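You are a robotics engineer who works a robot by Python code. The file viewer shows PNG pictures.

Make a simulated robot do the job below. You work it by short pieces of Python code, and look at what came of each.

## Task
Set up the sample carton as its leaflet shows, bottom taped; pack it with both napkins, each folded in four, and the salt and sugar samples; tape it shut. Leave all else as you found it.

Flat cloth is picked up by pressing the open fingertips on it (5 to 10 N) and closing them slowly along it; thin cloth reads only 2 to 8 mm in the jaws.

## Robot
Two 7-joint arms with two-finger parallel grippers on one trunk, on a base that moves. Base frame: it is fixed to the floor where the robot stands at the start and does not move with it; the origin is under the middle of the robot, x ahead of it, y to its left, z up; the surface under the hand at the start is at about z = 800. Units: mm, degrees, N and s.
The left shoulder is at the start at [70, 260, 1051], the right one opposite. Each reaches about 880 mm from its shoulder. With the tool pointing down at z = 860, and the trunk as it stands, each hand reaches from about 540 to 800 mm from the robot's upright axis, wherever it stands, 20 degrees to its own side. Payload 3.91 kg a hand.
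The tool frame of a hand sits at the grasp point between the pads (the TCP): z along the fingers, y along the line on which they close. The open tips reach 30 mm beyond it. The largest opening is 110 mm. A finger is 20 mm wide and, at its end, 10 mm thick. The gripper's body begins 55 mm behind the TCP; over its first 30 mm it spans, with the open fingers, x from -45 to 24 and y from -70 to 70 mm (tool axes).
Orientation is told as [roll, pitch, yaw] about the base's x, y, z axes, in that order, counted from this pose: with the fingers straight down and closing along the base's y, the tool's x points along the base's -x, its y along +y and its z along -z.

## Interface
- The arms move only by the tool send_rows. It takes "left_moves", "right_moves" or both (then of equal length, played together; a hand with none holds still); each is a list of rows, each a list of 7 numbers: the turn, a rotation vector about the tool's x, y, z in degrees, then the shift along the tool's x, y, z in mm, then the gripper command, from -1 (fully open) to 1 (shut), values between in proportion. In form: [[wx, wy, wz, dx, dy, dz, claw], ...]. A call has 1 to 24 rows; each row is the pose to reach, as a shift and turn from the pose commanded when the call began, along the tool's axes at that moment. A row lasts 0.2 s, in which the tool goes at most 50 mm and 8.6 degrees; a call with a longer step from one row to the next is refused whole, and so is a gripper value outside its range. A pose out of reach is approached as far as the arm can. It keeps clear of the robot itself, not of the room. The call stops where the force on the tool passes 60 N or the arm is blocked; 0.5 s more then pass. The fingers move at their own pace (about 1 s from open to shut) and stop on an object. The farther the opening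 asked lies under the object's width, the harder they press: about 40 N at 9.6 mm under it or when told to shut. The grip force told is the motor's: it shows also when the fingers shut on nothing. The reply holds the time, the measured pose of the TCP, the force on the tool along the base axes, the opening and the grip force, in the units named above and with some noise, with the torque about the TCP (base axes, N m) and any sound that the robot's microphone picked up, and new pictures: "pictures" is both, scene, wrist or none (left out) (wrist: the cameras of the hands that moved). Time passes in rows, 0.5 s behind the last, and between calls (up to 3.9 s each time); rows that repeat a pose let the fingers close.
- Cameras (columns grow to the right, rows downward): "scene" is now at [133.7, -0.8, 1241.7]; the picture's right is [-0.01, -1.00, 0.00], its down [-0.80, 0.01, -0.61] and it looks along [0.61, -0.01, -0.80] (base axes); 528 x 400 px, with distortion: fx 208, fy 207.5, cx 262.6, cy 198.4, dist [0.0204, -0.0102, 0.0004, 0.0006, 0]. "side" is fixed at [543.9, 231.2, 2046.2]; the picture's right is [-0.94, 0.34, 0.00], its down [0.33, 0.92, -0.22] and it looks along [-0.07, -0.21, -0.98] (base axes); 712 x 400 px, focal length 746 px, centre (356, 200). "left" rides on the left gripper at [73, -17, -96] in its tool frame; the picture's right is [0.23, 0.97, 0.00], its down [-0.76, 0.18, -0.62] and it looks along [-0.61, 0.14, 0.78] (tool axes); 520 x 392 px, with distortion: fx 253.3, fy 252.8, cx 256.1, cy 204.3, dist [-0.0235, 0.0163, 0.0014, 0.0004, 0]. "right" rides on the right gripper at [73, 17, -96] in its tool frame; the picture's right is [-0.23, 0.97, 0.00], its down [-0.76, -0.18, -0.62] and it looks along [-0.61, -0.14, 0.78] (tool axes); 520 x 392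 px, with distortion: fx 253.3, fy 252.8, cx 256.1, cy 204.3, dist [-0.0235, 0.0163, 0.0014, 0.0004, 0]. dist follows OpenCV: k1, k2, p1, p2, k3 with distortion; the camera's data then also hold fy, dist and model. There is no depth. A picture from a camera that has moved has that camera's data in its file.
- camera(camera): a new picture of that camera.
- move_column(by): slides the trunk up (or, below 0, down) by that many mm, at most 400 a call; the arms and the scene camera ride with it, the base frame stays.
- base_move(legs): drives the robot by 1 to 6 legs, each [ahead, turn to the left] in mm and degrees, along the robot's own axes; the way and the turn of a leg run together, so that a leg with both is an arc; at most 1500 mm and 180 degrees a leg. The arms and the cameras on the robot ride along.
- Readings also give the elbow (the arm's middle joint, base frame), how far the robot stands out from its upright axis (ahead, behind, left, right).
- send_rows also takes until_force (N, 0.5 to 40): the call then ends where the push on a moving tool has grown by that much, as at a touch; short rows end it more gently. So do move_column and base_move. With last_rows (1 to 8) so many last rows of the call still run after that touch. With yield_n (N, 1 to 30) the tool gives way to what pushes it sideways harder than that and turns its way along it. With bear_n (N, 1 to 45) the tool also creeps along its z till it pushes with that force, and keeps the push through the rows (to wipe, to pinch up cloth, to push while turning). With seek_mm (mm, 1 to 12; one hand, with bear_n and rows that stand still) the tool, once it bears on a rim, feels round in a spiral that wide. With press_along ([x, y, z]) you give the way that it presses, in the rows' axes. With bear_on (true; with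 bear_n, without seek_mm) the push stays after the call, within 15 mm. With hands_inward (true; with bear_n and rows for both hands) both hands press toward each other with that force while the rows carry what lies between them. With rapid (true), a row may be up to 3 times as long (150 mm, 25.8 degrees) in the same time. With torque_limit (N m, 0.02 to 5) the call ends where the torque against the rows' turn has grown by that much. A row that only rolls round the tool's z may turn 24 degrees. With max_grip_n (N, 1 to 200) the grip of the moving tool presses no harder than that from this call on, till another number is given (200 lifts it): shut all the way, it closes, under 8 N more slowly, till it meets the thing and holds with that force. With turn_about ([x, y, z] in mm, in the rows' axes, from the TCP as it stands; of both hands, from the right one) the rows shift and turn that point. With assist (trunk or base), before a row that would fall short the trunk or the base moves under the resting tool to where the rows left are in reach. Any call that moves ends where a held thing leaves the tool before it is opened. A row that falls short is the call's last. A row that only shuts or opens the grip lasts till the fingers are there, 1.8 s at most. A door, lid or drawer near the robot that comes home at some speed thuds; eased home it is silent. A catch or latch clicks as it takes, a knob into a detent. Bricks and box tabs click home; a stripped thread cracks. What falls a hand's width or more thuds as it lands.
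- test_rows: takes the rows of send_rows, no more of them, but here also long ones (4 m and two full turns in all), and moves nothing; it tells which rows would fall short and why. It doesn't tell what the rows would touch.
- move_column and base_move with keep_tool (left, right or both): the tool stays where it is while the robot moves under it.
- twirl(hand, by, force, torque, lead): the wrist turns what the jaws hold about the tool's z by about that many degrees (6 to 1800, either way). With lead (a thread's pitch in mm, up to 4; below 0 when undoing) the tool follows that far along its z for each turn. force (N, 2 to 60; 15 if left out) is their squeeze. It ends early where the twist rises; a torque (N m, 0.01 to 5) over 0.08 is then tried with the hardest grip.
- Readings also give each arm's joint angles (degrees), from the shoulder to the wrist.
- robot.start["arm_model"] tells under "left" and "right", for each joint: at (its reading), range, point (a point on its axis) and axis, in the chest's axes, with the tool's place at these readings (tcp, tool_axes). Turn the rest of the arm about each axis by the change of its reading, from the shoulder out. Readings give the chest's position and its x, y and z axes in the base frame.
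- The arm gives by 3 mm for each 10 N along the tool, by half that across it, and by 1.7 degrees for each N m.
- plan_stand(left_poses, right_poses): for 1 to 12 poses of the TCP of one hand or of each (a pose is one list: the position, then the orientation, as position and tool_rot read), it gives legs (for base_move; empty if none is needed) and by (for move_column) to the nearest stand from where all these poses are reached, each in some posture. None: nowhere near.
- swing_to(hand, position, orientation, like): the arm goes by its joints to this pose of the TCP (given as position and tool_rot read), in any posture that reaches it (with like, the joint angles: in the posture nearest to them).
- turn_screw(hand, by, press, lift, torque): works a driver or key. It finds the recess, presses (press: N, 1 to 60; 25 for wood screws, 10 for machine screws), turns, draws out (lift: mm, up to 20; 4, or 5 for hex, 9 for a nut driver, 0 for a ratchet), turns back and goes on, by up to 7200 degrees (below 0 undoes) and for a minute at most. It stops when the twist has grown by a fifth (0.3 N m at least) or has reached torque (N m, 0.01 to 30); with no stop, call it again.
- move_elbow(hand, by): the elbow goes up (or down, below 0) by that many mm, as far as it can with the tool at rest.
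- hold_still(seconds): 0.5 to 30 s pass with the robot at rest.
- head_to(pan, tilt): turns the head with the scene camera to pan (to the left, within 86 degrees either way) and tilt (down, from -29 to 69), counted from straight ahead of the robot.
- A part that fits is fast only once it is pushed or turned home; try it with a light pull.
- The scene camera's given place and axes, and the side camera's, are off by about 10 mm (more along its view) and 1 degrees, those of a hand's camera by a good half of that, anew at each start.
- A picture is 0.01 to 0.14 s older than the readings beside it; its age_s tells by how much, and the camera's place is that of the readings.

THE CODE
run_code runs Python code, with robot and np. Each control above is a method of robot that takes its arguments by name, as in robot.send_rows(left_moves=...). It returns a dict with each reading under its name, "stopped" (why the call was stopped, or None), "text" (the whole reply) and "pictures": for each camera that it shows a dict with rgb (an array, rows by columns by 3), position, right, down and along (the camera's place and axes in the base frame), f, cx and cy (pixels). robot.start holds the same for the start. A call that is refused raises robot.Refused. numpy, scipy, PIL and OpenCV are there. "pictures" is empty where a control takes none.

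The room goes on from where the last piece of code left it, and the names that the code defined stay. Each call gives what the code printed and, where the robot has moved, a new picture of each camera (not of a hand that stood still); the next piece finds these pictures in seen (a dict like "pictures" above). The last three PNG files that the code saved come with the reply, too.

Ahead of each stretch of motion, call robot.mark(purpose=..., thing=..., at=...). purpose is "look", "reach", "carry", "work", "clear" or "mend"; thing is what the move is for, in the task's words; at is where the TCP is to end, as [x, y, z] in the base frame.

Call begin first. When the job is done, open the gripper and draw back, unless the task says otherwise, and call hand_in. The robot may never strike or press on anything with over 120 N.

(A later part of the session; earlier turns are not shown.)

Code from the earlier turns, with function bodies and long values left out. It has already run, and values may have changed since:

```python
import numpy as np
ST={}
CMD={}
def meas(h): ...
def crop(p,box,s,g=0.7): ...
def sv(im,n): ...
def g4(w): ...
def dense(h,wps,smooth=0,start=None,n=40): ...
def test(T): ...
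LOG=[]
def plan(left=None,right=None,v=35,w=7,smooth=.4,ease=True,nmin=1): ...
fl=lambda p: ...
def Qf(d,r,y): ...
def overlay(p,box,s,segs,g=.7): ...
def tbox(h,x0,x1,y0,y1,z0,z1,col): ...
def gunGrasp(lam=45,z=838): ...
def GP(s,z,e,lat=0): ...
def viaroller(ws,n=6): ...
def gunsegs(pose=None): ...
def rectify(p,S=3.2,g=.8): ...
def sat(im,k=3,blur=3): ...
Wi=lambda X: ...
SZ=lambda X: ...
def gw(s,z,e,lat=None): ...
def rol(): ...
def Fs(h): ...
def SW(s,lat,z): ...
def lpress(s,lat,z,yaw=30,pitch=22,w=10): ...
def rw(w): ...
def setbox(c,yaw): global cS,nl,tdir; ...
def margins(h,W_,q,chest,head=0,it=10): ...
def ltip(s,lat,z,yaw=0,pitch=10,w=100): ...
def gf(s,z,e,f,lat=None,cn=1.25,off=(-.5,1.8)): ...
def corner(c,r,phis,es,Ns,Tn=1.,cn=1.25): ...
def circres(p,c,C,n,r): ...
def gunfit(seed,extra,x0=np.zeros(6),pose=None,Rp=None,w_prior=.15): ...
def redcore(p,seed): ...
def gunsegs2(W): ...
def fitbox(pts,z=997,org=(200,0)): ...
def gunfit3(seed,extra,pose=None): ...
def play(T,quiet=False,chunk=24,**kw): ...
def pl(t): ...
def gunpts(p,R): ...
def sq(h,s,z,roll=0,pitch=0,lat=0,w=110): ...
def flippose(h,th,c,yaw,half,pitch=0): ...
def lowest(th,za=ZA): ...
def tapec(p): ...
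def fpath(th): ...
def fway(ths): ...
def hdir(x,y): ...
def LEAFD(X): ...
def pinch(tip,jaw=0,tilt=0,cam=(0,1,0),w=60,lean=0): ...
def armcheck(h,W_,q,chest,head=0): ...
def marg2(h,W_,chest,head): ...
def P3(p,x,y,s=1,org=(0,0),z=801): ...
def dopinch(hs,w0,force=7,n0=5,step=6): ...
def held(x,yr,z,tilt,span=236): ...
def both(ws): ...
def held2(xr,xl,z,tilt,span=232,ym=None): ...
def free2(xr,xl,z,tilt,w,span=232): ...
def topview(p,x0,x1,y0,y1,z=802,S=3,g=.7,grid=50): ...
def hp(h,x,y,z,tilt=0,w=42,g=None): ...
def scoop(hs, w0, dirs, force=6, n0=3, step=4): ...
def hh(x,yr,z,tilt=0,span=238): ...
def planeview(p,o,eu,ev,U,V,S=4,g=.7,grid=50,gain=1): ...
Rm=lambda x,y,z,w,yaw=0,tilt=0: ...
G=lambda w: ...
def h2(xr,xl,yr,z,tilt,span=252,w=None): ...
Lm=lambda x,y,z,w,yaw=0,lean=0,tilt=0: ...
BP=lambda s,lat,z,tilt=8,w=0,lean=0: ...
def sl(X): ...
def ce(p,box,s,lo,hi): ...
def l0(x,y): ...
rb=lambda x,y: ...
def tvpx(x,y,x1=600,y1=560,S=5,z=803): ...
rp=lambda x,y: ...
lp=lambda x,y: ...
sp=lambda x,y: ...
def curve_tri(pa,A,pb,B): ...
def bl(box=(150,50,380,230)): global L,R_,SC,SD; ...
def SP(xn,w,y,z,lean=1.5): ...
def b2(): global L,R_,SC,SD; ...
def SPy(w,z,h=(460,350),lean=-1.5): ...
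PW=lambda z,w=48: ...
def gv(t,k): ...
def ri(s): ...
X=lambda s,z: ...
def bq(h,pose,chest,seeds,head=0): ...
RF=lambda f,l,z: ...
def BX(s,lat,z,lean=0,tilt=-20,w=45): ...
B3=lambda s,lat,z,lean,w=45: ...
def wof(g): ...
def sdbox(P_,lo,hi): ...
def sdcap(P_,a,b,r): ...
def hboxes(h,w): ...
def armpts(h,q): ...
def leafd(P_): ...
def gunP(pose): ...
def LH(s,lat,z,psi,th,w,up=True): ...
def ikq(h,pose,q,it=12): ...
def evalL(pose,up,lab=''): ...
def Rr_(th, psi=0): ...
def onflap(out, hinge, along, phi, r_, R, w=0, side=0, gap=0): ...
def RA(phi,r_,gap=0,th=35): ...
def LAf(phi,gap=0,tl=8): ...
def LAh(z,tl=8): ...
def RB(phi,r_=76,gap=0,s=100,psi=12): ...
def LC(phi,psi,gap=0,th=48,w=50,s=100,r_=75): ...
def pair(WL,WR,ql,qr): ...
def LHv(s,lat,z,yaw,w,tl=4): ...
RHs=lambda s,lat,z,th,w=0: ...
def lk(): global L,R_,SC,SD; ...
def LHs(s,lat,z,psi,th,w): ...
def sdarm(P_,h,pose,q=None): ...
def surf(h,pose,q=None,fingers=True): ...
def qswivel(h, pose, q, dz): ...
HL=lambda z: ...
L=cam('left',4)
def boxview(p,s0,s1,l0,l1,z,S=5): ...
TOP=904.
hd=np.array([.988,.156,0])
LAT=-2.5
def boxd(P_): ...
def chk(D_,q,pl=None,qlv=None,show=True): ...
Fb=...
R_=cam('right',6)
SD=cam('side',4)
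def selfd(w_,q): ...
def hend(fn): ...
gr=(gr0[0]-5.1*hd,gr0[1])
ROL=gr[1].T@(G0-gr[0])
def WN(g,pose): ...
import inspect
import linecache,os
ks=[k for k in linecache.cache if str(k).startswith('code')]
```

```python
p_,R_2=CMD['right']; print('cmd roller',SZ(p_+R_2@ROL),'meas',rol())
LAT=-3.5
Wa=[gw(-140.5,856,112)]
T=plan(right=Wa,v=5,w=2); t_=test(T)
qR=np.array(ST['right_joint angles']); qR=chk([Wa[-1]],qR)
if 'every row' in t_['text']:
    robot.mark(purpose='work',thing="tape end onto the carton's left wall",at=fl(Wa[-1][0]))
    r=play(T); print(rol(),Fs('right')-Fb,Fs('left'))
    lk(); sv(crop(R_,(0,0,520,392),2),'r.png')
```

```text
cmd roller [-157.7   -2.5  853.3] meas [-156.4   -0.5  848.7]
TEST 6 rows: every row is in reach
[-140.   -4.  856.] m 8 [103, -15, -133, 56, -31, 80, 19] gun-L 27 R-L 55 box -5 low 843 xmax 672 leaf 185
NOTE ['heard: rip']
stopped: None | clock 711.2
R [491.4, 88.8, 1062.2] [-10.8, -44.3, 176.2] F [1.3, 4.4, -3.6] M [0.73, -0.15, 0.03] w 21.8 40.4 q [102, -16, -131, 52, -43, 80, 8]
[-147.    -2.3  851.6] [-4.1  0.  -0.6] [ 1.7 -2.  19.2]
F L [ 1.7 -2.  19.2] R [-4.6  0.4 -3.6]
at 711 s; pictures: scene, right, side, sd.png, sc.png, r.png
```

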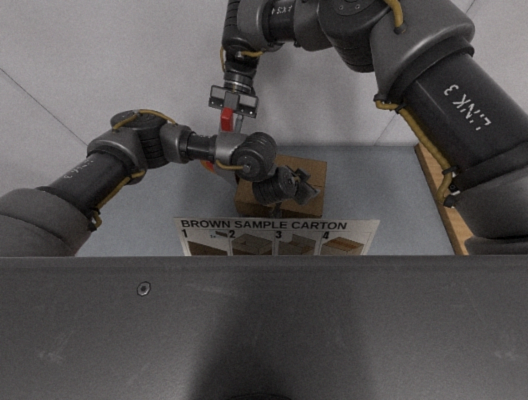

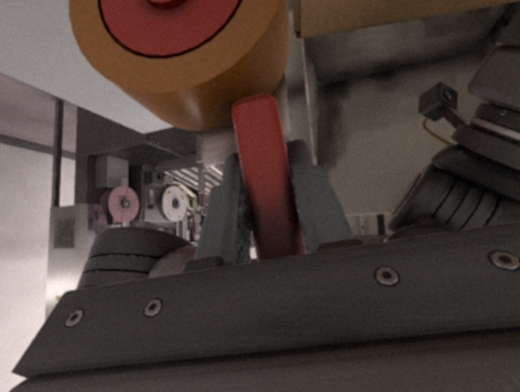

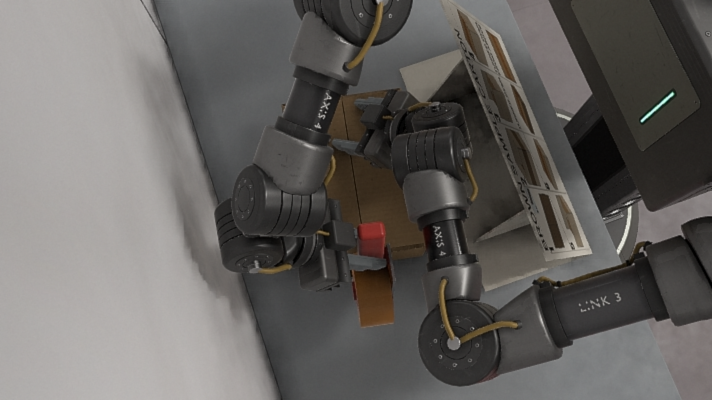

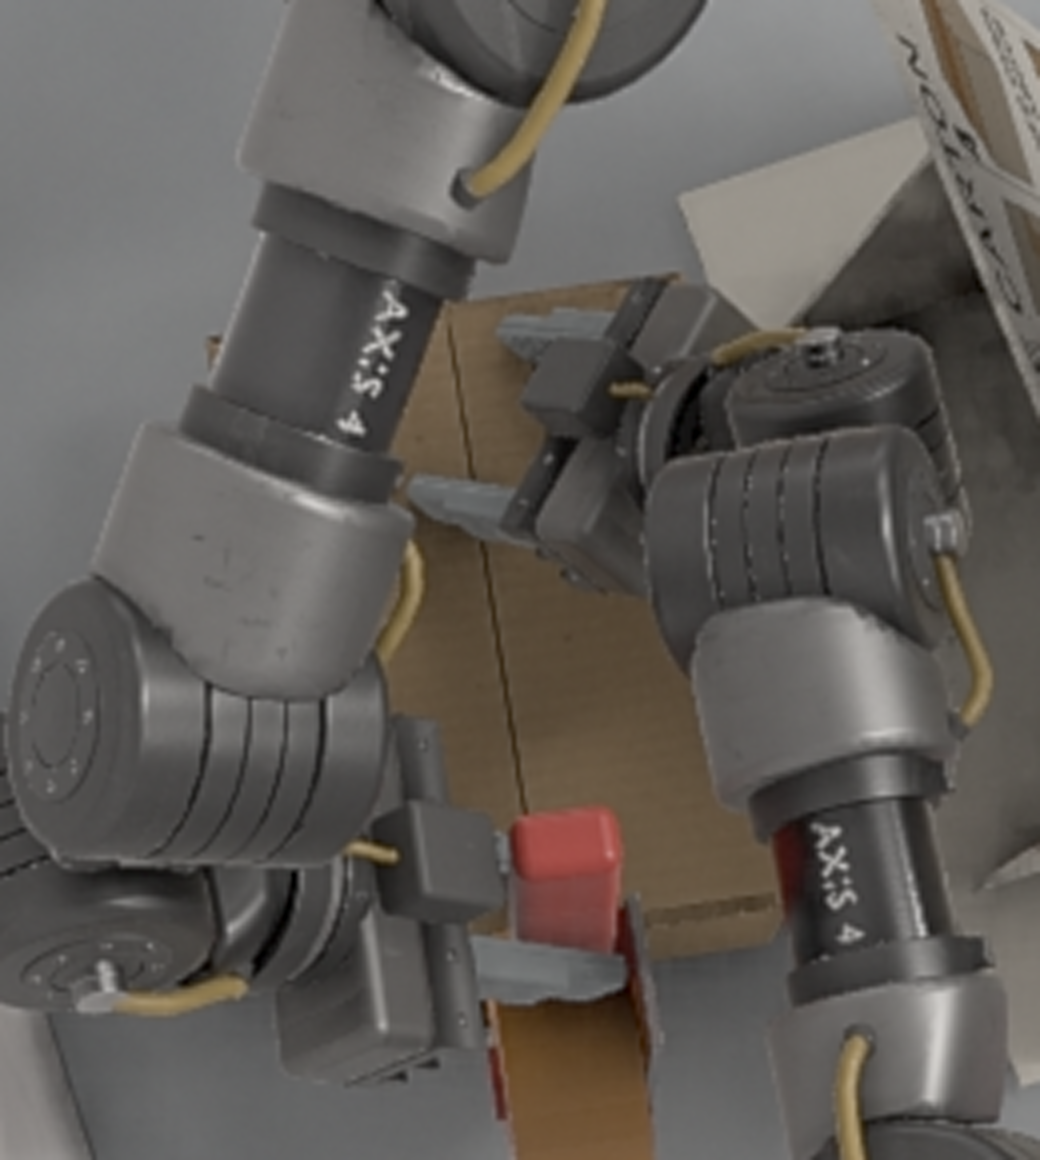

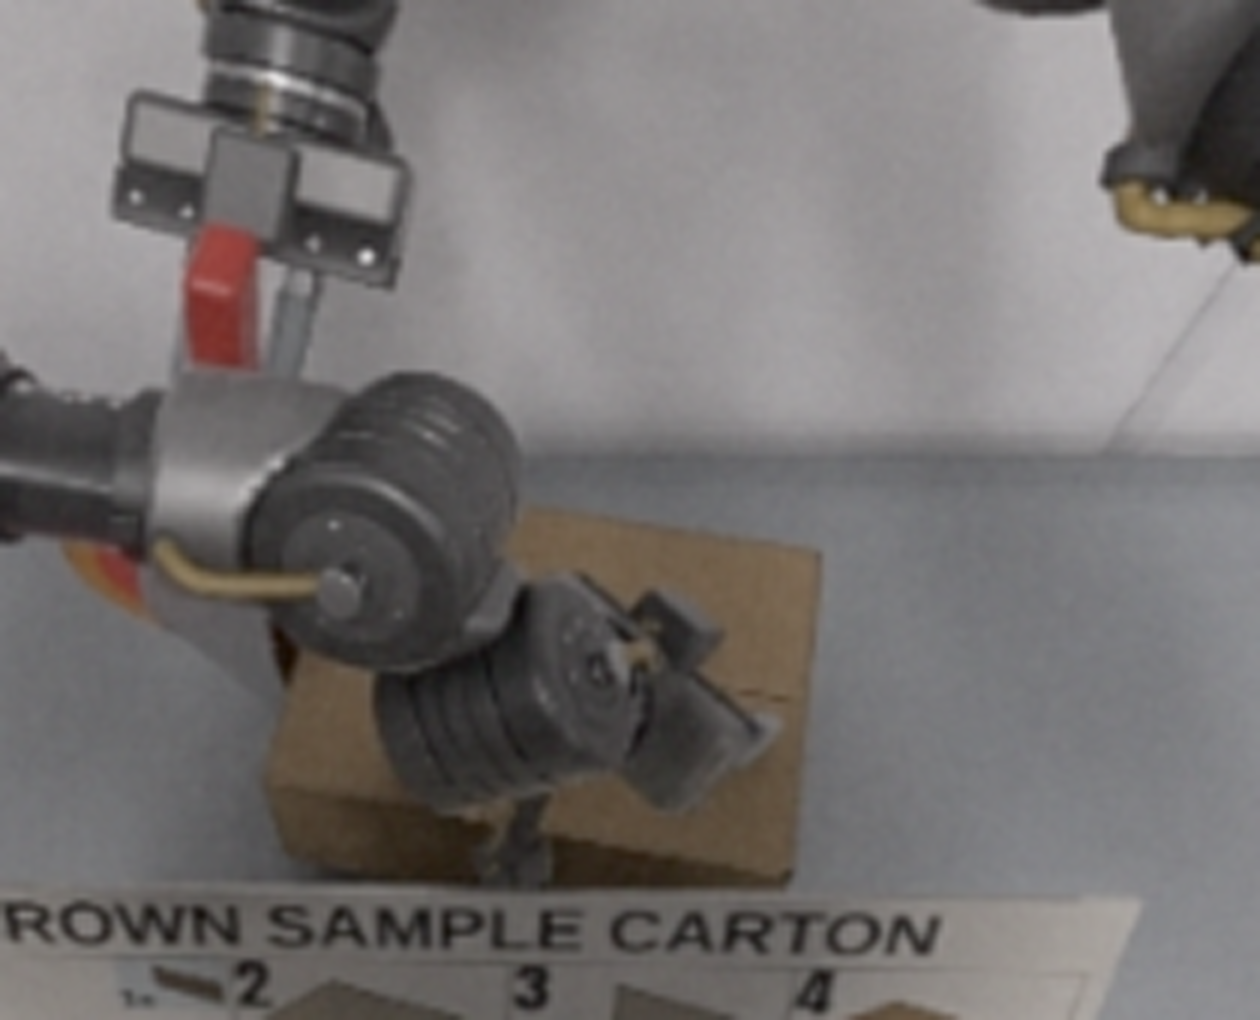

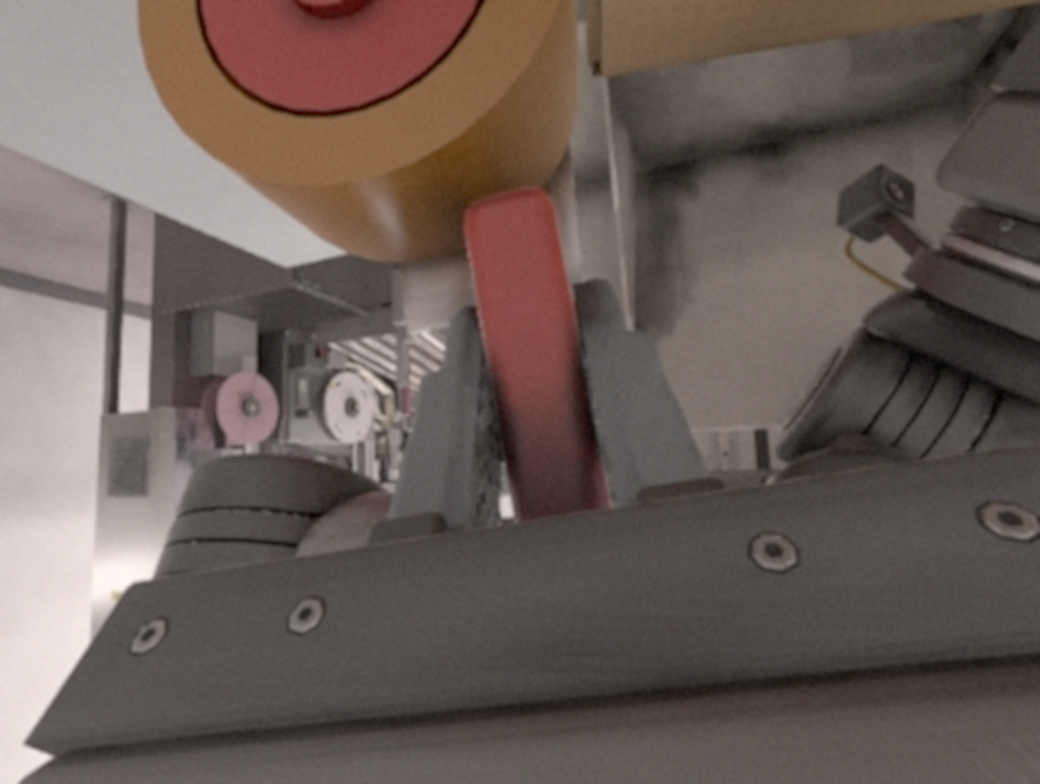

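```python
OFF=(1.3,-4.5)
def gf2(s,z,e,f,cn=1.9,lat=None): return gf(s,z,e,f,lat,cn,OFF)
def corner2(c,r,phis,es,Ns,Tn=1.,cn=1.9):
    out=[]
    for ph,e,N in zip(phis,es,Ns):
        n=np.array([np.cos(np.radians(ph)),np.sin(np.radians(ph))]); t=np.array([n[1],-n[0]])
        out.append(gf2(*(np.array(c)+r*n),e,N*n-Tn*t,cn=cn))
    return out
Wc=corner2((-130.5,TOP-2),17,[180,157,135,112,90],[112,111,110,109,108],[4.3,4.3,4.5,5.5,7])
Wa=[gw(-140.2,880,112)]+Wc
for w_ in Wa: print(SZ(w_[0]+w_[1]@ROL))
qR=np.array(ST['right_joint angles']); qR=chk(Wa+[gf2(s,918.5,e,(-1,8)) for s,e in((-110,107),(-100,106),(-90,105),(-80,105))],qR)
T=plan(right=Wa,v=6,w=2,smooth=.2,ease=False); t_=test(T)
if 'every row' in t_['text']:
    robot.mark(purpose='work',thing="tape up the left wall and over the corner",at=fl(Wa[-1][0]))
    r=play(T); print(rol(),Fs('right')-Fb,Fs('left'))
    lk(); sv(crop(R_,(0,0,520,392),2),'r.png')
```

```text
[-140.2   -3.5  880. ]
[-140.6   -3.5  906.9]
[-139.2   -3.5  912.9]
[-136.4   -3.5  917.8]
[-132.2   -3.5  920.9]
[-129.3   -3.5  921.6]
[-140.   -4.  880.] m 9 [106, -14, -132, 57, -31, 81, 20] gun-L 27 R-L 39 box -5 low 867 xmax 672 leaf 183
[-141.   -4.  907.] m 10 [109, -13, -131, 59, -29, 83, 23] gun-L 25 R-L 27 box -3 low 894 xmax 672 leaf 183
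[-139.   -4.  913.] m 11 [109, -12, -130, 60, -32, 82, 20] gun-L 21 R-L 25 box 0 low 900 xmax 670 leaf 182
[-136.   -4.  918.] m 12 [110, -11, -128, 62, -36, 81, 17] gun-L 18 R-L 24 box 3 low 905 xmax 669 leaf 181
[-132.   -4.  921.] m 14 [110, -9, -125, 63, -42, 79, 12] gun-L 17 R-L 23 box 4 low 908 xmax 667 leaf 179
[-129.   -4.  922.] m 15 [109, -8, -123, 64, -45, 78, 9] gun-L 16 R-L 23 box 5 low 909 xmax 665 leaf 178
[-108.   -4.  921.] m 20 [109, -3, -120, 68, -52, 74, 3] gun-L 15 R-L 16 box 4 low 908 xmax 660 leaf 174
[-98.  -4. 921.] m 23 [109, 0, -118, 72, -53, 72, 2] gun-L 10 R-L 13 box 4 low 908 xmax 657 leaf 171
[-88.  -4. 921.] m 25 [108, 2, -116, 74, -54, 70, 1] gun-L 7 R-L 12 box 4 low 908 xmax 654 leaf 169
[-78.  -4. 921.] m 27 [108, 4, -116, 76, -55, 69, 1] gun-L 6 R-L 12 box 4 low 908 xmax 652 leaf 167
TEST 14 rows: every row is in reach
NOTE ['heard: snap, rip, rip']
stopped: None | clock 714.4
R [485.5, 61.7, 1129.4] [-14.2, -44.0, 178.5] F [0.9, 0.2, 2.0] M [-0.06, 0.05, 0.0] w 21.8 40.1 q [109, -8, -124, 63, -47, 78, 7]
[-128.3   -3.1  918.9] [0.1 0.4 5. ] [ 0.5 -1.3 19.2]
F L [ 0.5 -1.3 19.2] R [-0.4  0.8  2. ]
at 714 s; pictures: scene, right, side, sd.png, sc.png, r.png
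```

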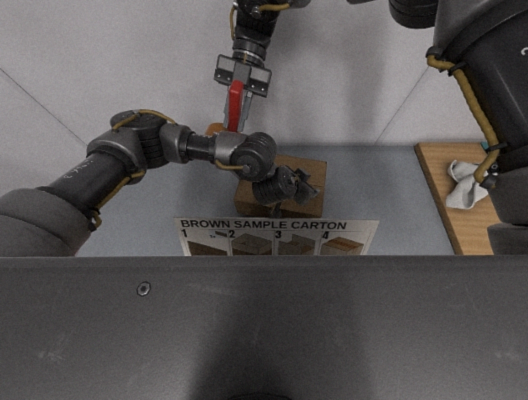

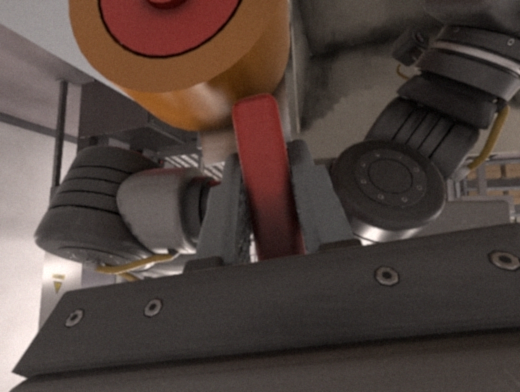

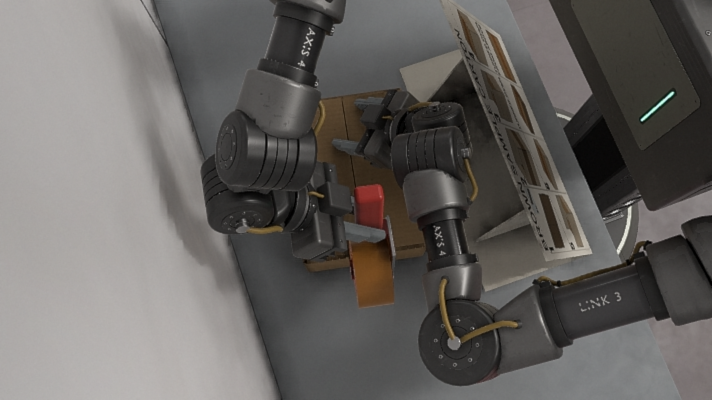

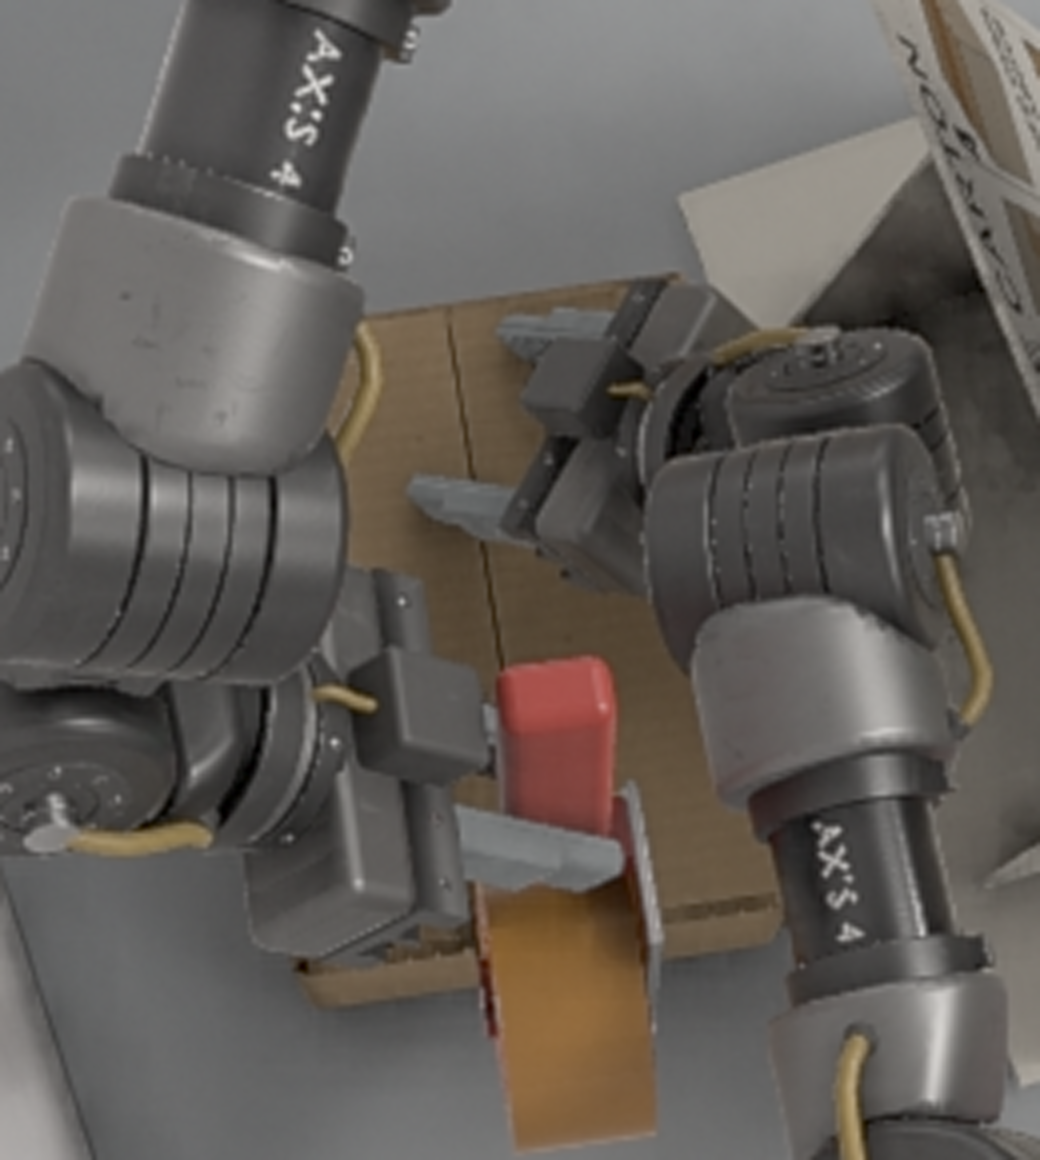

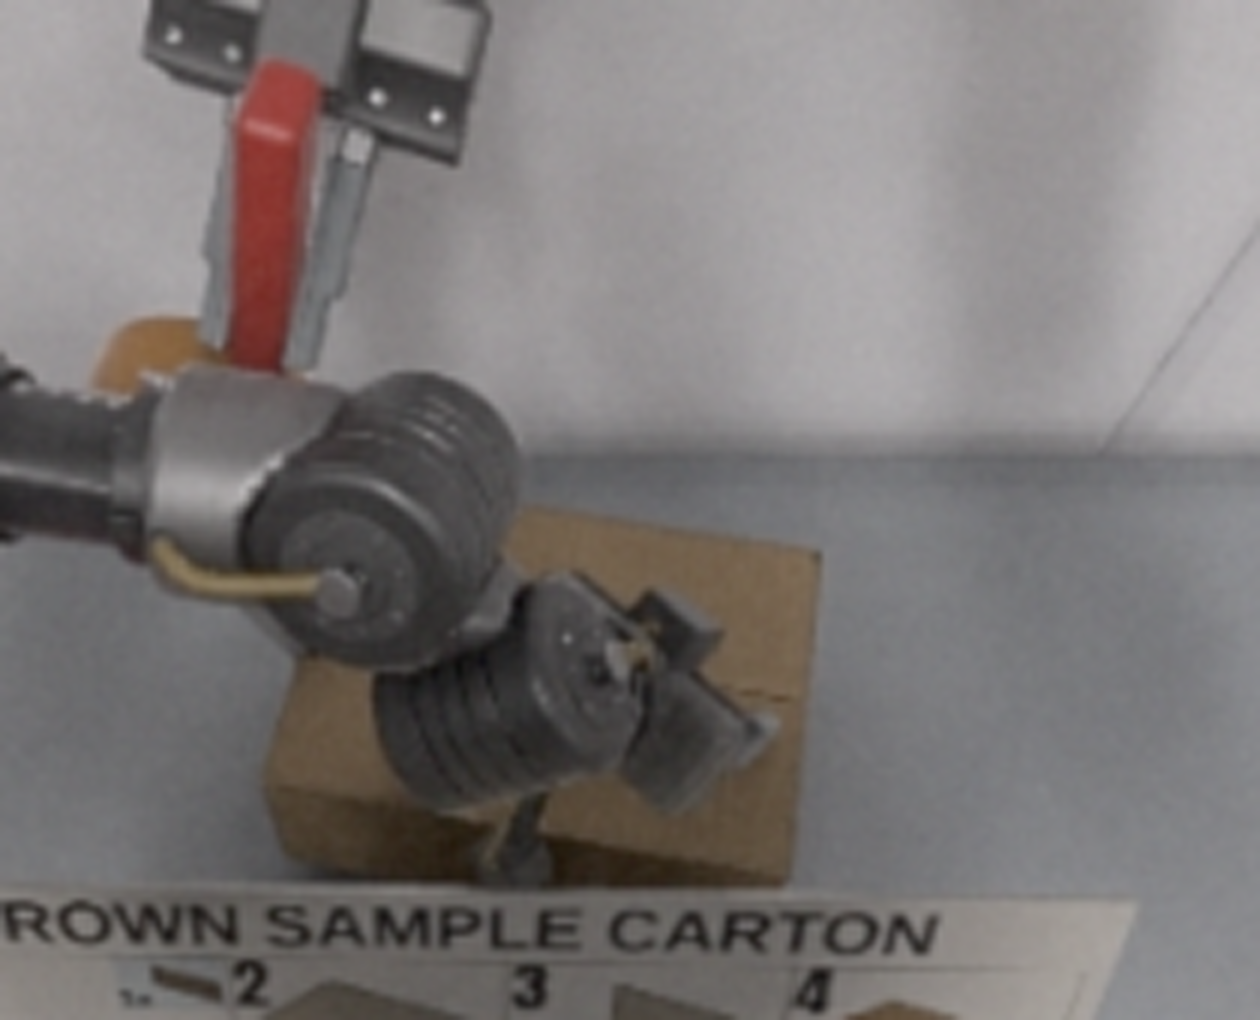

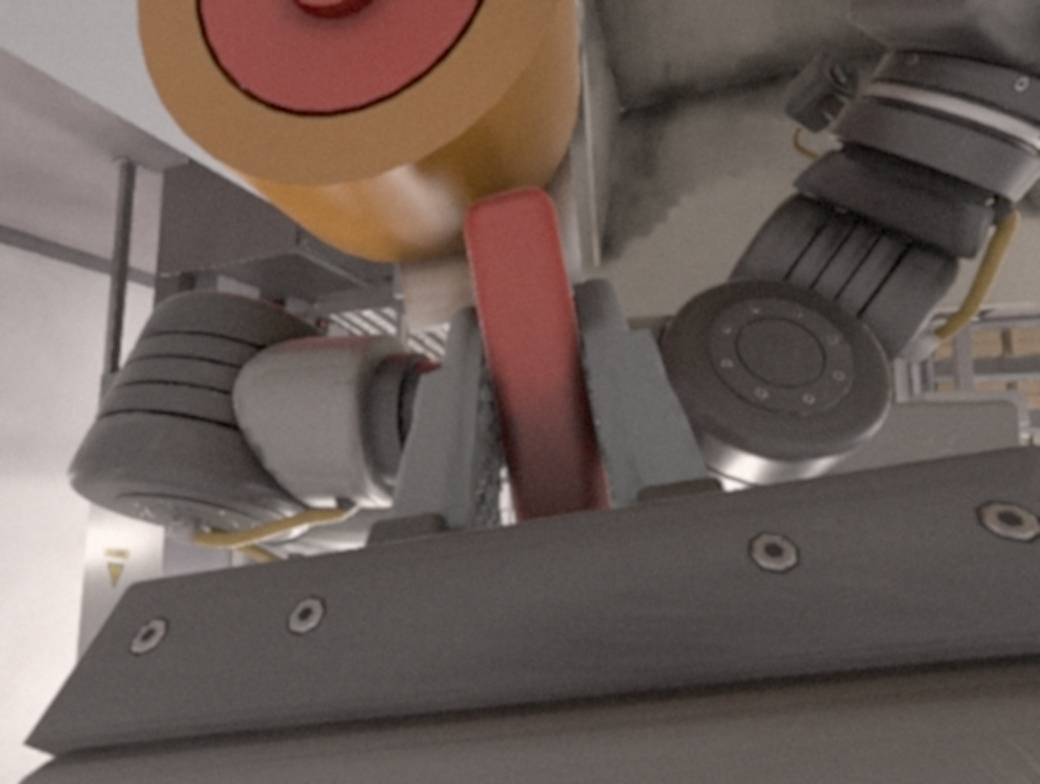

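```python
import re
for i,t in enumerate(LOG):
    if 'heard' in t and ('rip' in t or 'snap' in t):
        ls=t.split('\n'); print(i,[l[:110] for l in ls if l.startswith('heard') or l.startswith('clock') or l.startswith('right_position') or l.startswith('at ')])
print(LOG[-1][:1500])
print(seen.keys())
sv(crop(L,(0,0,520,392),2),'l.png')
sv(crop(SD,(290,210,440,320),8),'sd.png')
```

```text
77 ['clock: 239.3', 'right_position: [475.6, 32.7, 1183.2]', 'heard: rip']
78 ['clock: 241.8', 'right_position: [477.5, 43.9, 1217.0]', 'heard: rip']
79 ['clock: 254.0', 'right_position: [424.4, -241.6, 1171.7]', 'heard: rip, rip, rip, rip, rip, rip, rip']
80 ['clock: 257.3', 'right_position: [419.8, -279.7, 1140.0]', 'heard: rip']
82 ['clock: 259.8', 'right_position: [417.6, -276.4, 1119.4]', 'heard: rip']
83 ['clock: 261.3', 'right_position: [419.8, -276.1, 1098.9]', 'heard: rip']
84 ['clock: 263.4', 'right_position: [432.4, -204.8, 1142.6]', 'heard: snap']
89 ['clock: 280.0', 'right_position: [487.0, 77.9, 1195.9]', 'heard: rip, rip']
90 ['clock: 281.8', 'right_position: [480.1, 49.3, 1219.2]', 'heard: rip']
91 ['clock: 284.8', 'right_position: [439.1, -135.0, 1213.1]', 'heard: rip, rip']
92 ['clock: 287.7', 'right_position: [399.4, -312.5, 1172.5]', 'heard: rip, rip']
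93 ['clock: 292.0', 'right_position: [390.0, -351.3, 1090.4]', 'heard: rip']
98 ['clock: 303.3', 'right_position: [432.4, -256.4, 1126.4]', 'heard: snap']
237 ['clock: 711.2', 'right_position: [491.4, 88.8, 1062.2]', 'heard: rip']
238 ['clock: 714.4', 'right_position: [485.5, 61.7, 1129.4]', 'heard: snap, rip, rip']
clock: 714.4
left_position: [424.4, -119.5, 932.7]
left_tool_rot: [-0.3, -43.0, -47.6]
left_wrist_force: [-1.4, -0.2, 19.2]
left_moment: [-0.11, 0.06, -0.25]
left_gripper_width: 64.5
left_finger_force: 0.1
left_joint angles: [66.7, 2.5, -95.3, 109.5, -53.5, -56.6, 123.4]
left_elbow: [417.0, 246.0, 1131.0]
right_position: [485.5, 61.7, 1129.4]
right_tool_rot: [-14.2, -44.0, 178.5]
right_wrist_force: [0.9, 0.2, 2.0]
right_moment: [-0.06, 0.05, 0.0]
right_gripper_width: 21.8
right_finger_force: 40.1
right_joint angles: [109.0, -8.3, -123.8, 62.6, -46.7, 78.2, 7.3]
right_elbow: [433.0, -180.0, 1388.0]
right joints allow a turn about the tool's z of: [200.0, -240.0]
trunk travel left (down, up): [-793.0, 147.0]
robot x, y, heading: [7.6, -8.3, 0.9]
stands out: [670.0, 280.0, 320.0, 320.0]
chest position: [1.9, -6.2, 1283.7]
chest axes: [[0.9999, 0.0155, 0.0016], [-0.0155, 0.9999, -0.0005], [-0.0016, 0.0004, 1.0]]
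head pan, tilt: [0.1, 63.9]
heard: snap, rip, rip
stops so far: 1, the hardest at 67 N
dict_keys(['scene', 'right', 'left', 'side'])
at 714 s; pictures: l.png, sd.png
```

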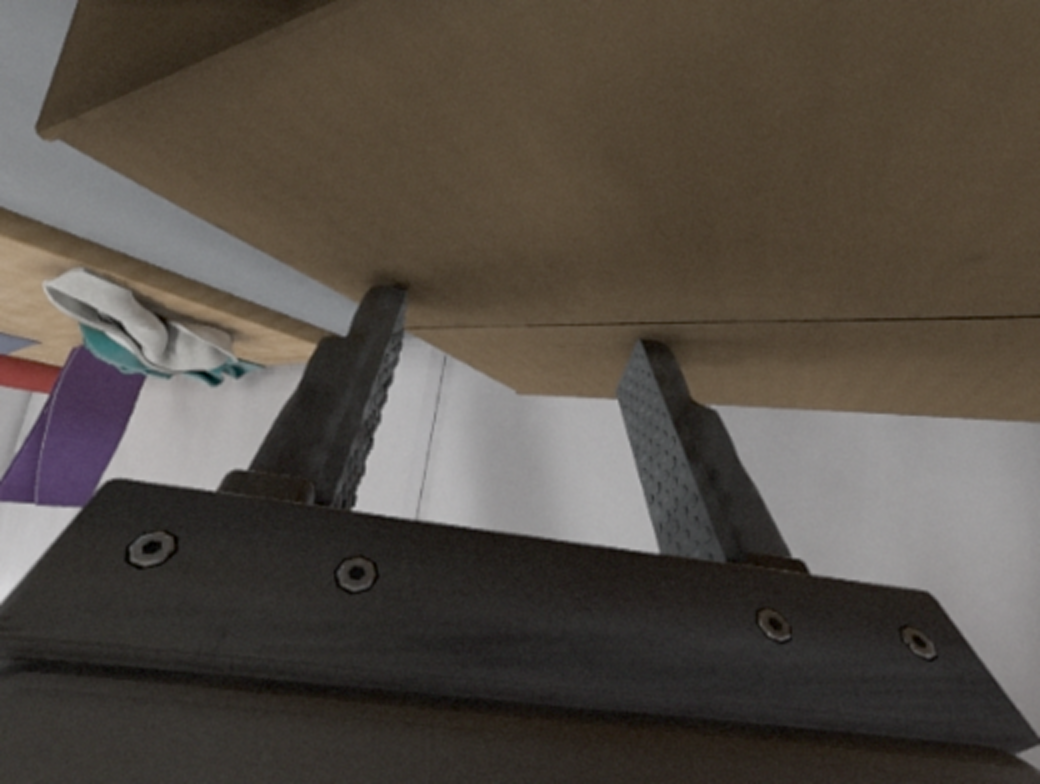

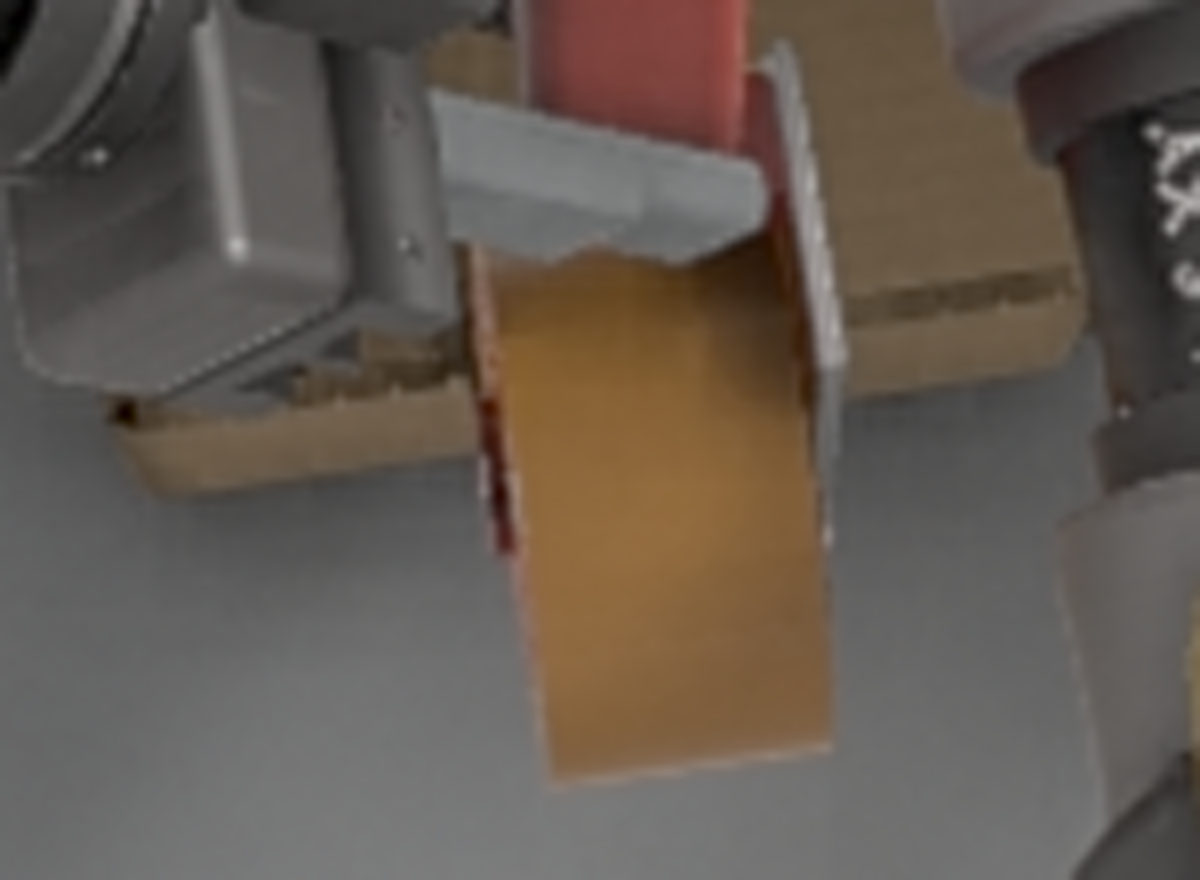

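```python
qL=np.array(ST['left_joint angles']); qR=np.array(ST['right_joint angles'])
WR1=gw(-100,920.2,106)
qR1,_=ikq('right',WR1,qR,10); Gp=gunP(WR1); PR=surf('right',(WR1[0],WR1[1],g4(22)),qR1)
print(SZ(CMD['left'][0]+CMD['left'][1]@[10,0,30]),SZ(meas('left')[0]+meas('left')[1]@[10,0,30]))
def chkL(Ds,q,Gp,PR):
    for w_ in Ds:
        q,m_=ikq('left',w_,q,8); P_=surf('left',w_,q); Pb=surf('left',w_,q,False)
        print(SZ(w_[0]+w_[1]@[10,0,30]).round(),'m',round(m_),q.round().astype(int).tolist(),'el',armpts('left',q)[3].round(),'gun',round(sdarm(Gp,'left',w_,q).min()),'R',round(sdarm(PR,'left',w_,q).min()),'leaf',round(leafd(P_)),'box',round(boxd(Pb).min()),round(boxd(P_).min()),'low',round(P_[:,2].min()))
    return q
WL=[LH(74,-9,916,55,48,60,False),LH(30,-42,922,46,46,35,False),LH(-30,-68,922,34,41,14,False),LH(-78,-78,916,25,35,10,False),LH(-80,-78,897,25,35,10,False)]
D_=dense('left',WL,.4,n=4); q_=chkL(D_,qL,Gp,PR)
```

```text
[ 74.7  -8.3 897.5] [ 76.1  -8.2 903.9]
[ 75.  -8. 898.] m 25 [60, 3, -88, 108, -59, -59, 119] el [ 400.  248. 1096.] gun 6 R 10 leaf 18 box 33 -6 low 898
[ 74.  -8. 902.] m 23 [61, 2, -88, 109, -61, -59, 121] el [ 401.  245. 1099.] gun 9 R 11 leaf 20 box 37 -2 low 902
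[ 74.  -9. 907.] m 23 [65, 2, -91, 109, -61, -58, 127] el [ 413.  240. 1122.] gun 16 R 16 leaf 24 box 41 3 low 907
[ 74.  -9. 911.] m 22 [66, 1, -92, 110, -62, -57, 130] el [ 416.  237. 1129.] gun 17 R 20 leaf 25 box 45 7 low 911
[ 71. -11. 915.] m 21 [69, 1, -94, 111, -63, -57, 134] el [ 422.  234. 1144.] gun 20 R 26 leaf 22 box 50 11 low 915
[ 63. -17. 918.] m 24 [69, 3, -94, 114, -60, -56, 130] el [ 423.  251. 1144.] gun 23 R 26 leaf 21 box 53 13 low 917
[ 52. -26. 919.] m 26 [68, 6, -94, 117, -58, -56, 126] el [ 420.  271. 1138.] gun 26 R 29 leaf 19 box 57 15 low 919
[ 41. -34. 920.] m 24 [67, 9, -94, 120, -55, -55, 122] el [ 418.  291. 1136.] gun 24 R 32 leaf 17 box 61 16 low 920
[ 29. -42. 922.] m 22 [65, 13, -92, 122, -54, -55, 116] el [ 410.  315. 1125.] gun 17 R 37 leaf 17 box 64 18 low 922
[ 15. -48. 922.] m 19 [61, 18, -88, 125, -50, -53, 105] el [ 393.  347. 1105.] gun 9 R 49 leaf 19 box 64 18 low 922
[  0. -55. 922.] m 18 [57, 23, -84, 126, -48, -50, 96] el [ 372.  377. 1088.] gun 2 R 69 leaf 19 box 63 18 low 922
[-15. -61. 922.] m 16 [53, 27, -81, 128, -45, -46, 88] el [ 352.  404. 1078.] gun 0 R 81 leaf 18 box 62 18 low 922
[-29. -67. 922.] m 16 [50, 31, -78, 128, -44, -42, 81] el [ 333.  427. 1071.] gun 10 R 87 leaf 16 box 61 18 low 922
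[-42. -70. 920.] m 16 [47, 34, -74, 128, -42, -37, 75] el [ 314.  446. 1064.] gun 12 R 96 leaf 16 box 60 16 low 920
[-54. -73. 919.] m 16 [44, 37, -71, 128, -41, -33, 69] el [ 296.  462. 1060.] gun 10 R 103 leaf 21 box 56 15 low 919
[-66. -75. 918.] m 17 [42, 40, -69, 127, -40, -27, 65] el [ 282.  477. 1060.] gun 6 R 109 leaf 36 box 54 13 low 917
[-75. -77. 915.] m 18 [39, 41, -66, 126, -40, -22, 60] el [ 268.  487. 1057.] gun 8 R 115 leaf 43 box 52 11 low 911
[-78. -78. 911.] m 18 [39, 42, -66, 126, -40, -22, 59] el [ 264.  489. 1057.] gun 8 R 119 leaf 45 box 50 7 low 907
[-79. -78. 906.] m 19 [37, 42, -65, 125, -40, -22, 58] el [ 260.  488. 1052.] gun 6 R 122 leaf 47 box 46 2 low 903
[-80. -78. 902.] m 20 [37, 42, -65, 124, -39, -21, 57] el [ 258.  488. 1050.] gun 6 R 126 leaf 49 box 42 -2 low 898
[-80. -78. 897.] m 20 [36, 41, -64, 124, -40, -21, 56] el [ 254.  487. 1045.] gun 9 R 130 leaf 50 box 38 -7 low 893
at 714 s; pictures: none, as the robot has not moved
```

```python
import itertools,time
def ev(w_,q):
    q,m_=ikq('left',w_,q,8); P_=surf('left',w_,q); Pb=surf('left',w_,q,False)
    return q,m_,sdarm(Gp,'left',w_,q).min(),leafd(P_),boxd(Pb).min()
t0=time.time()
q0=qL.copy(); best={}
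for s in (45,15,-15,-45,-75):
    res=[]
    for lat,psi,th in itertools.product((-30,-45,-60,-75,-90),(25,32,39,46,53),(30,38,46)):
        q,m_,g_,l_,b_=ev(LH(s,lat,918,psi,th,20,False),q0)
        if m_>8 and b_>15: res.append((min(g_,l_-3),lat,psi,th,round(g_),round(l_),round(b_),round(m_),q))
    res.sort(key=lambda a:-a[0]); print(s,[x[1:8] for x in res[:6]]); q0=res[0][-1]
print(time.time()-t0)
```

```text
45 [(-75, 25, 46, 23, 27, 58, 22), (-60, 32, 46, 22, 27, 58, 23), (-45, 39, 46, 20, 26, 57, 24), (-30, 46, 46, 19, 26, 54, 26), (-75, 25, 30, 25, 22, 37, 22), (-75, 32, 46, 33, 15, 65, 20)]
15 [(-75, 32, 46, 19, 20, 65, 18), (-90, 25, 46, 25, 19, 65, 18), (-60, 39, 46, 14, 18, 65, 19), (-75, 25, 30, 12, 27, 37, 21), (-75, 25, 38, 12, 19, 46, 20), (-75, 25, 46, 11, 32, 58, 20)]
-15 [(-90, 25, 30, 20, 19, 44, 18), (-90, 25, 46, 13, 24, 65, 16), (-90, 32, 46, 19, 12, 65, 14), (-90, 25, 38, 16, 10, 55, 16), (-75, 39, 46, 12, 10, 65, 14), (-75, 32, 30, 15, 10, 44, 17)]
-45 [(-90, 25, 30, 22, 28, 44, 17), (-75, 32, 30, 18, 19, 44, 16), (-90, 25, 46, 16, 29, 65, 15), (-90, 25, 38, 20, 17, 55, 15), (-90, 32, 46, 24, 17, 65, 12), (-75, 32, 46, 14, 30, 65, 15)]
-75 [(-90, 25, 30, 22, 41, 52, 17), (-90, 32, 30, 31, 22, 53, 14), (-90, 32, 46, 19, 22, 68, 11), (-75, 32, 30, 16, 31, 49, 16), (-90, 25, 38, 16, 31, 59, 15), (-90, 25, 46, 14, 34, 67, 14)]
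6.053597927093506
at 714 s; pictures: none, as the robot has not moved
```

```python
WR1=gw(-106,920.0,106.5)
qR1,_=ikq('right',WR1,qR,10); Gp=gunP(WR1); PR=surf('right',(WR1[0],WR1[1],g4(22)),qR1)
WL=[LH(74,-10,915,55,48,60,False),LH(48,-45,921,40,46,35,False),LH(15,-78,921,29,40,18,False),LH(-20,-88,919,25,32,10,False),LH(-58,-85,917,26,31,10,False),LH(-80,-79,914,29,31,10,False),LH(-80,-78,897.5,29,31,10,False)]
D_=dense('left',WL,.4,n=3); q_=chkL(D_,qL,Gp,PR)
T=plan(right=[WR1],v=8,w=2,ease=False)
robot.mark(purpose='work',thing="tape along the top seam",at=fl(WR1[0]))
r=play(T); print(rol(),Fs('right')-Fb,Fs('left'))
TL=plan(left=WL,v=16,w=4); t_=test(TL)
lk()
```

```text
[ 75.  -8. 898.] m 25 [60, 3, -88, 108, -59, -59, 119] el [ 400.  248. 1096.] gun 9 R 12 leaf 18 box 33 -6 low 898
[ 74.  -9. 903.] m 23 [63, 2, -90, 109, -61, -58, 124] el [ 408.  243. 1111.] gun 15 R 16 leaf 21 box 38 -1 low 903
[ 74.  -9. 909.] m 22 [66, 1, -92, 110, -62, -58, 129] el [ 416.  238. 1127.] gun 18 R 21 leaf 24 box 44 5 low 909
[ 72. -13. 914.] m 21 [68, 1, -94, 111, -63, -57, 134] el [ 422.  234. 1143.] gun 23 R 28 leaf 21 box 50 10 low 914
[ 65. -22. 917.] m 26 [67, 4, -93, 114, -58, -55, 124] el [ 419.  259. 1134.] gun 23 R 24 leaf 22 box 53 13 low 917
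[ 57. -33. 919.] m 27 [65, 9, -91, 117, -54, -53, 115] el [ 413.  286. 1123.] gun 22 R 26 leaf 22 box 57 15 low 919
[ 47. -45. 920.] m 24 [64, 12, -90, 120, -51, -50, 107] el [ 406.  311. 1116.] gun 23 R 29 leaf 24 box 60 16 low 920
[ 37. -56. 921.] m 21 [58, 17, -86, 123, -48, -49, 96] el [ 386.  341. 1091.] gun 25 R 42 leaf 20 box 60 17 low 921
[ 26. -67. 921.] m 19 [54, 21, -82, 125, -46, -46, 87] el [ 364.  368. 1072.] gun 22 R 61 leaf 16 box 60 17 low 921
[ 15. -76. 921.] m 18 [49, 25, -78, 126, -44, -42, 78] el [ 342.  392. 1057.] gun 21 R 80 leaf 10 box 58 17 low 921
[  3. -81. 920.] m 17 [44, 28, -74, 127, -42, -38, 71] el [ 315.  413. 1041.] gun 18 R 90 leaf 7 box 56 16 low 920
[ -8. -85. 920.] m 17 [39, 31, -69, 127, -41, -34, 64] el [ 290.  431. 1028.] gun 15 R 97 leaf 13 box 52 16 low 915
[-20. -87. 919.] m 17 [35, 34, -66, 127, -39, -29, 58] el [ 268.  447. 1022.] gun 18 R 105 leaf 21 box 48 15 low 908
[-33. -87. 918.] m 17 [34, 36, -64, 127, -39, -28, 57] el [ 259.  457. 1024.] gun 17 R 111 leaf 24 box 47 14 low 906
[-45. -86. 918.] m 17 [33, 38, -62, 127, -39, -26, 56] el [ 250.  467. 1025.] gun 19 R 116 leaf 28 box 46 14 low 904
[-57. -85. 917.] m 17 [32, 39, -61, 127, -38, -24, 55] el [ 244.  477. 1029.] gun 18 R 120 leaf 31 box 46 13 low 903
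[-65. -83. 916.] m 17 [31, 40, -60, 127, -38, -24, 55] el [ 237.  482. 1029.] gun 15 R 122 leaf 33 box 46 12 low 902
[-73. -81. 915.] m 17 [30, 41, -59, 127, -37, -23, 55] el [ 233.  487. 1031.] gun 16 R 124 leaf 36 box 48 11 low 901
[-78. -79. 913.] m 17 [29, 41, -58, 127, -37, -24, 54] el [ 227.  488. 1029.] gun 15 R 126 leaf 38 box 48 9 low 899
[-80. -79. 908.] m 18 [28, 41, -57, 126, -38, -23, 53] el [ 223.  488. 1025.] gun 14 R 129 leaf 39 box 45 4 low 894
[-80. -78. 903.] m 19 [27, 41, -57, 125, -37, -23, 52] el [ 220.  487. 1023.] gun 14 R 133 leaf 38 box 41 -1 low 889
[-80. -78. 898.] m 20 [26, 41, -56, 124, -37, -22, 51] el [ 216.  484. 1018.] gun 16 R 137 leaf 38 box 37 -6 low 883
NOTE ['heard: rip']
stopped: None | clock 715.5
R [479.7, 33.4, 1129.0] [-17.1, -43.5, -179.6] F [0.6, 1.6, 6.4] M [0.15, 0.07, 0.02] w 21.8 40.0 q [109, -2, -121, 70, -47, 73, 6]
[-107.4   -2.9  918.9] [-1.2 -0.1  9.4] [-0.  -0.8 18.8]
TEST 17 rows: every row is in reach
F L [-0.  -0.8 18.8] R [-1.7  0.3  6.4]
at 716 s; pictures: scene, right, side, sd.png, sc.png
```

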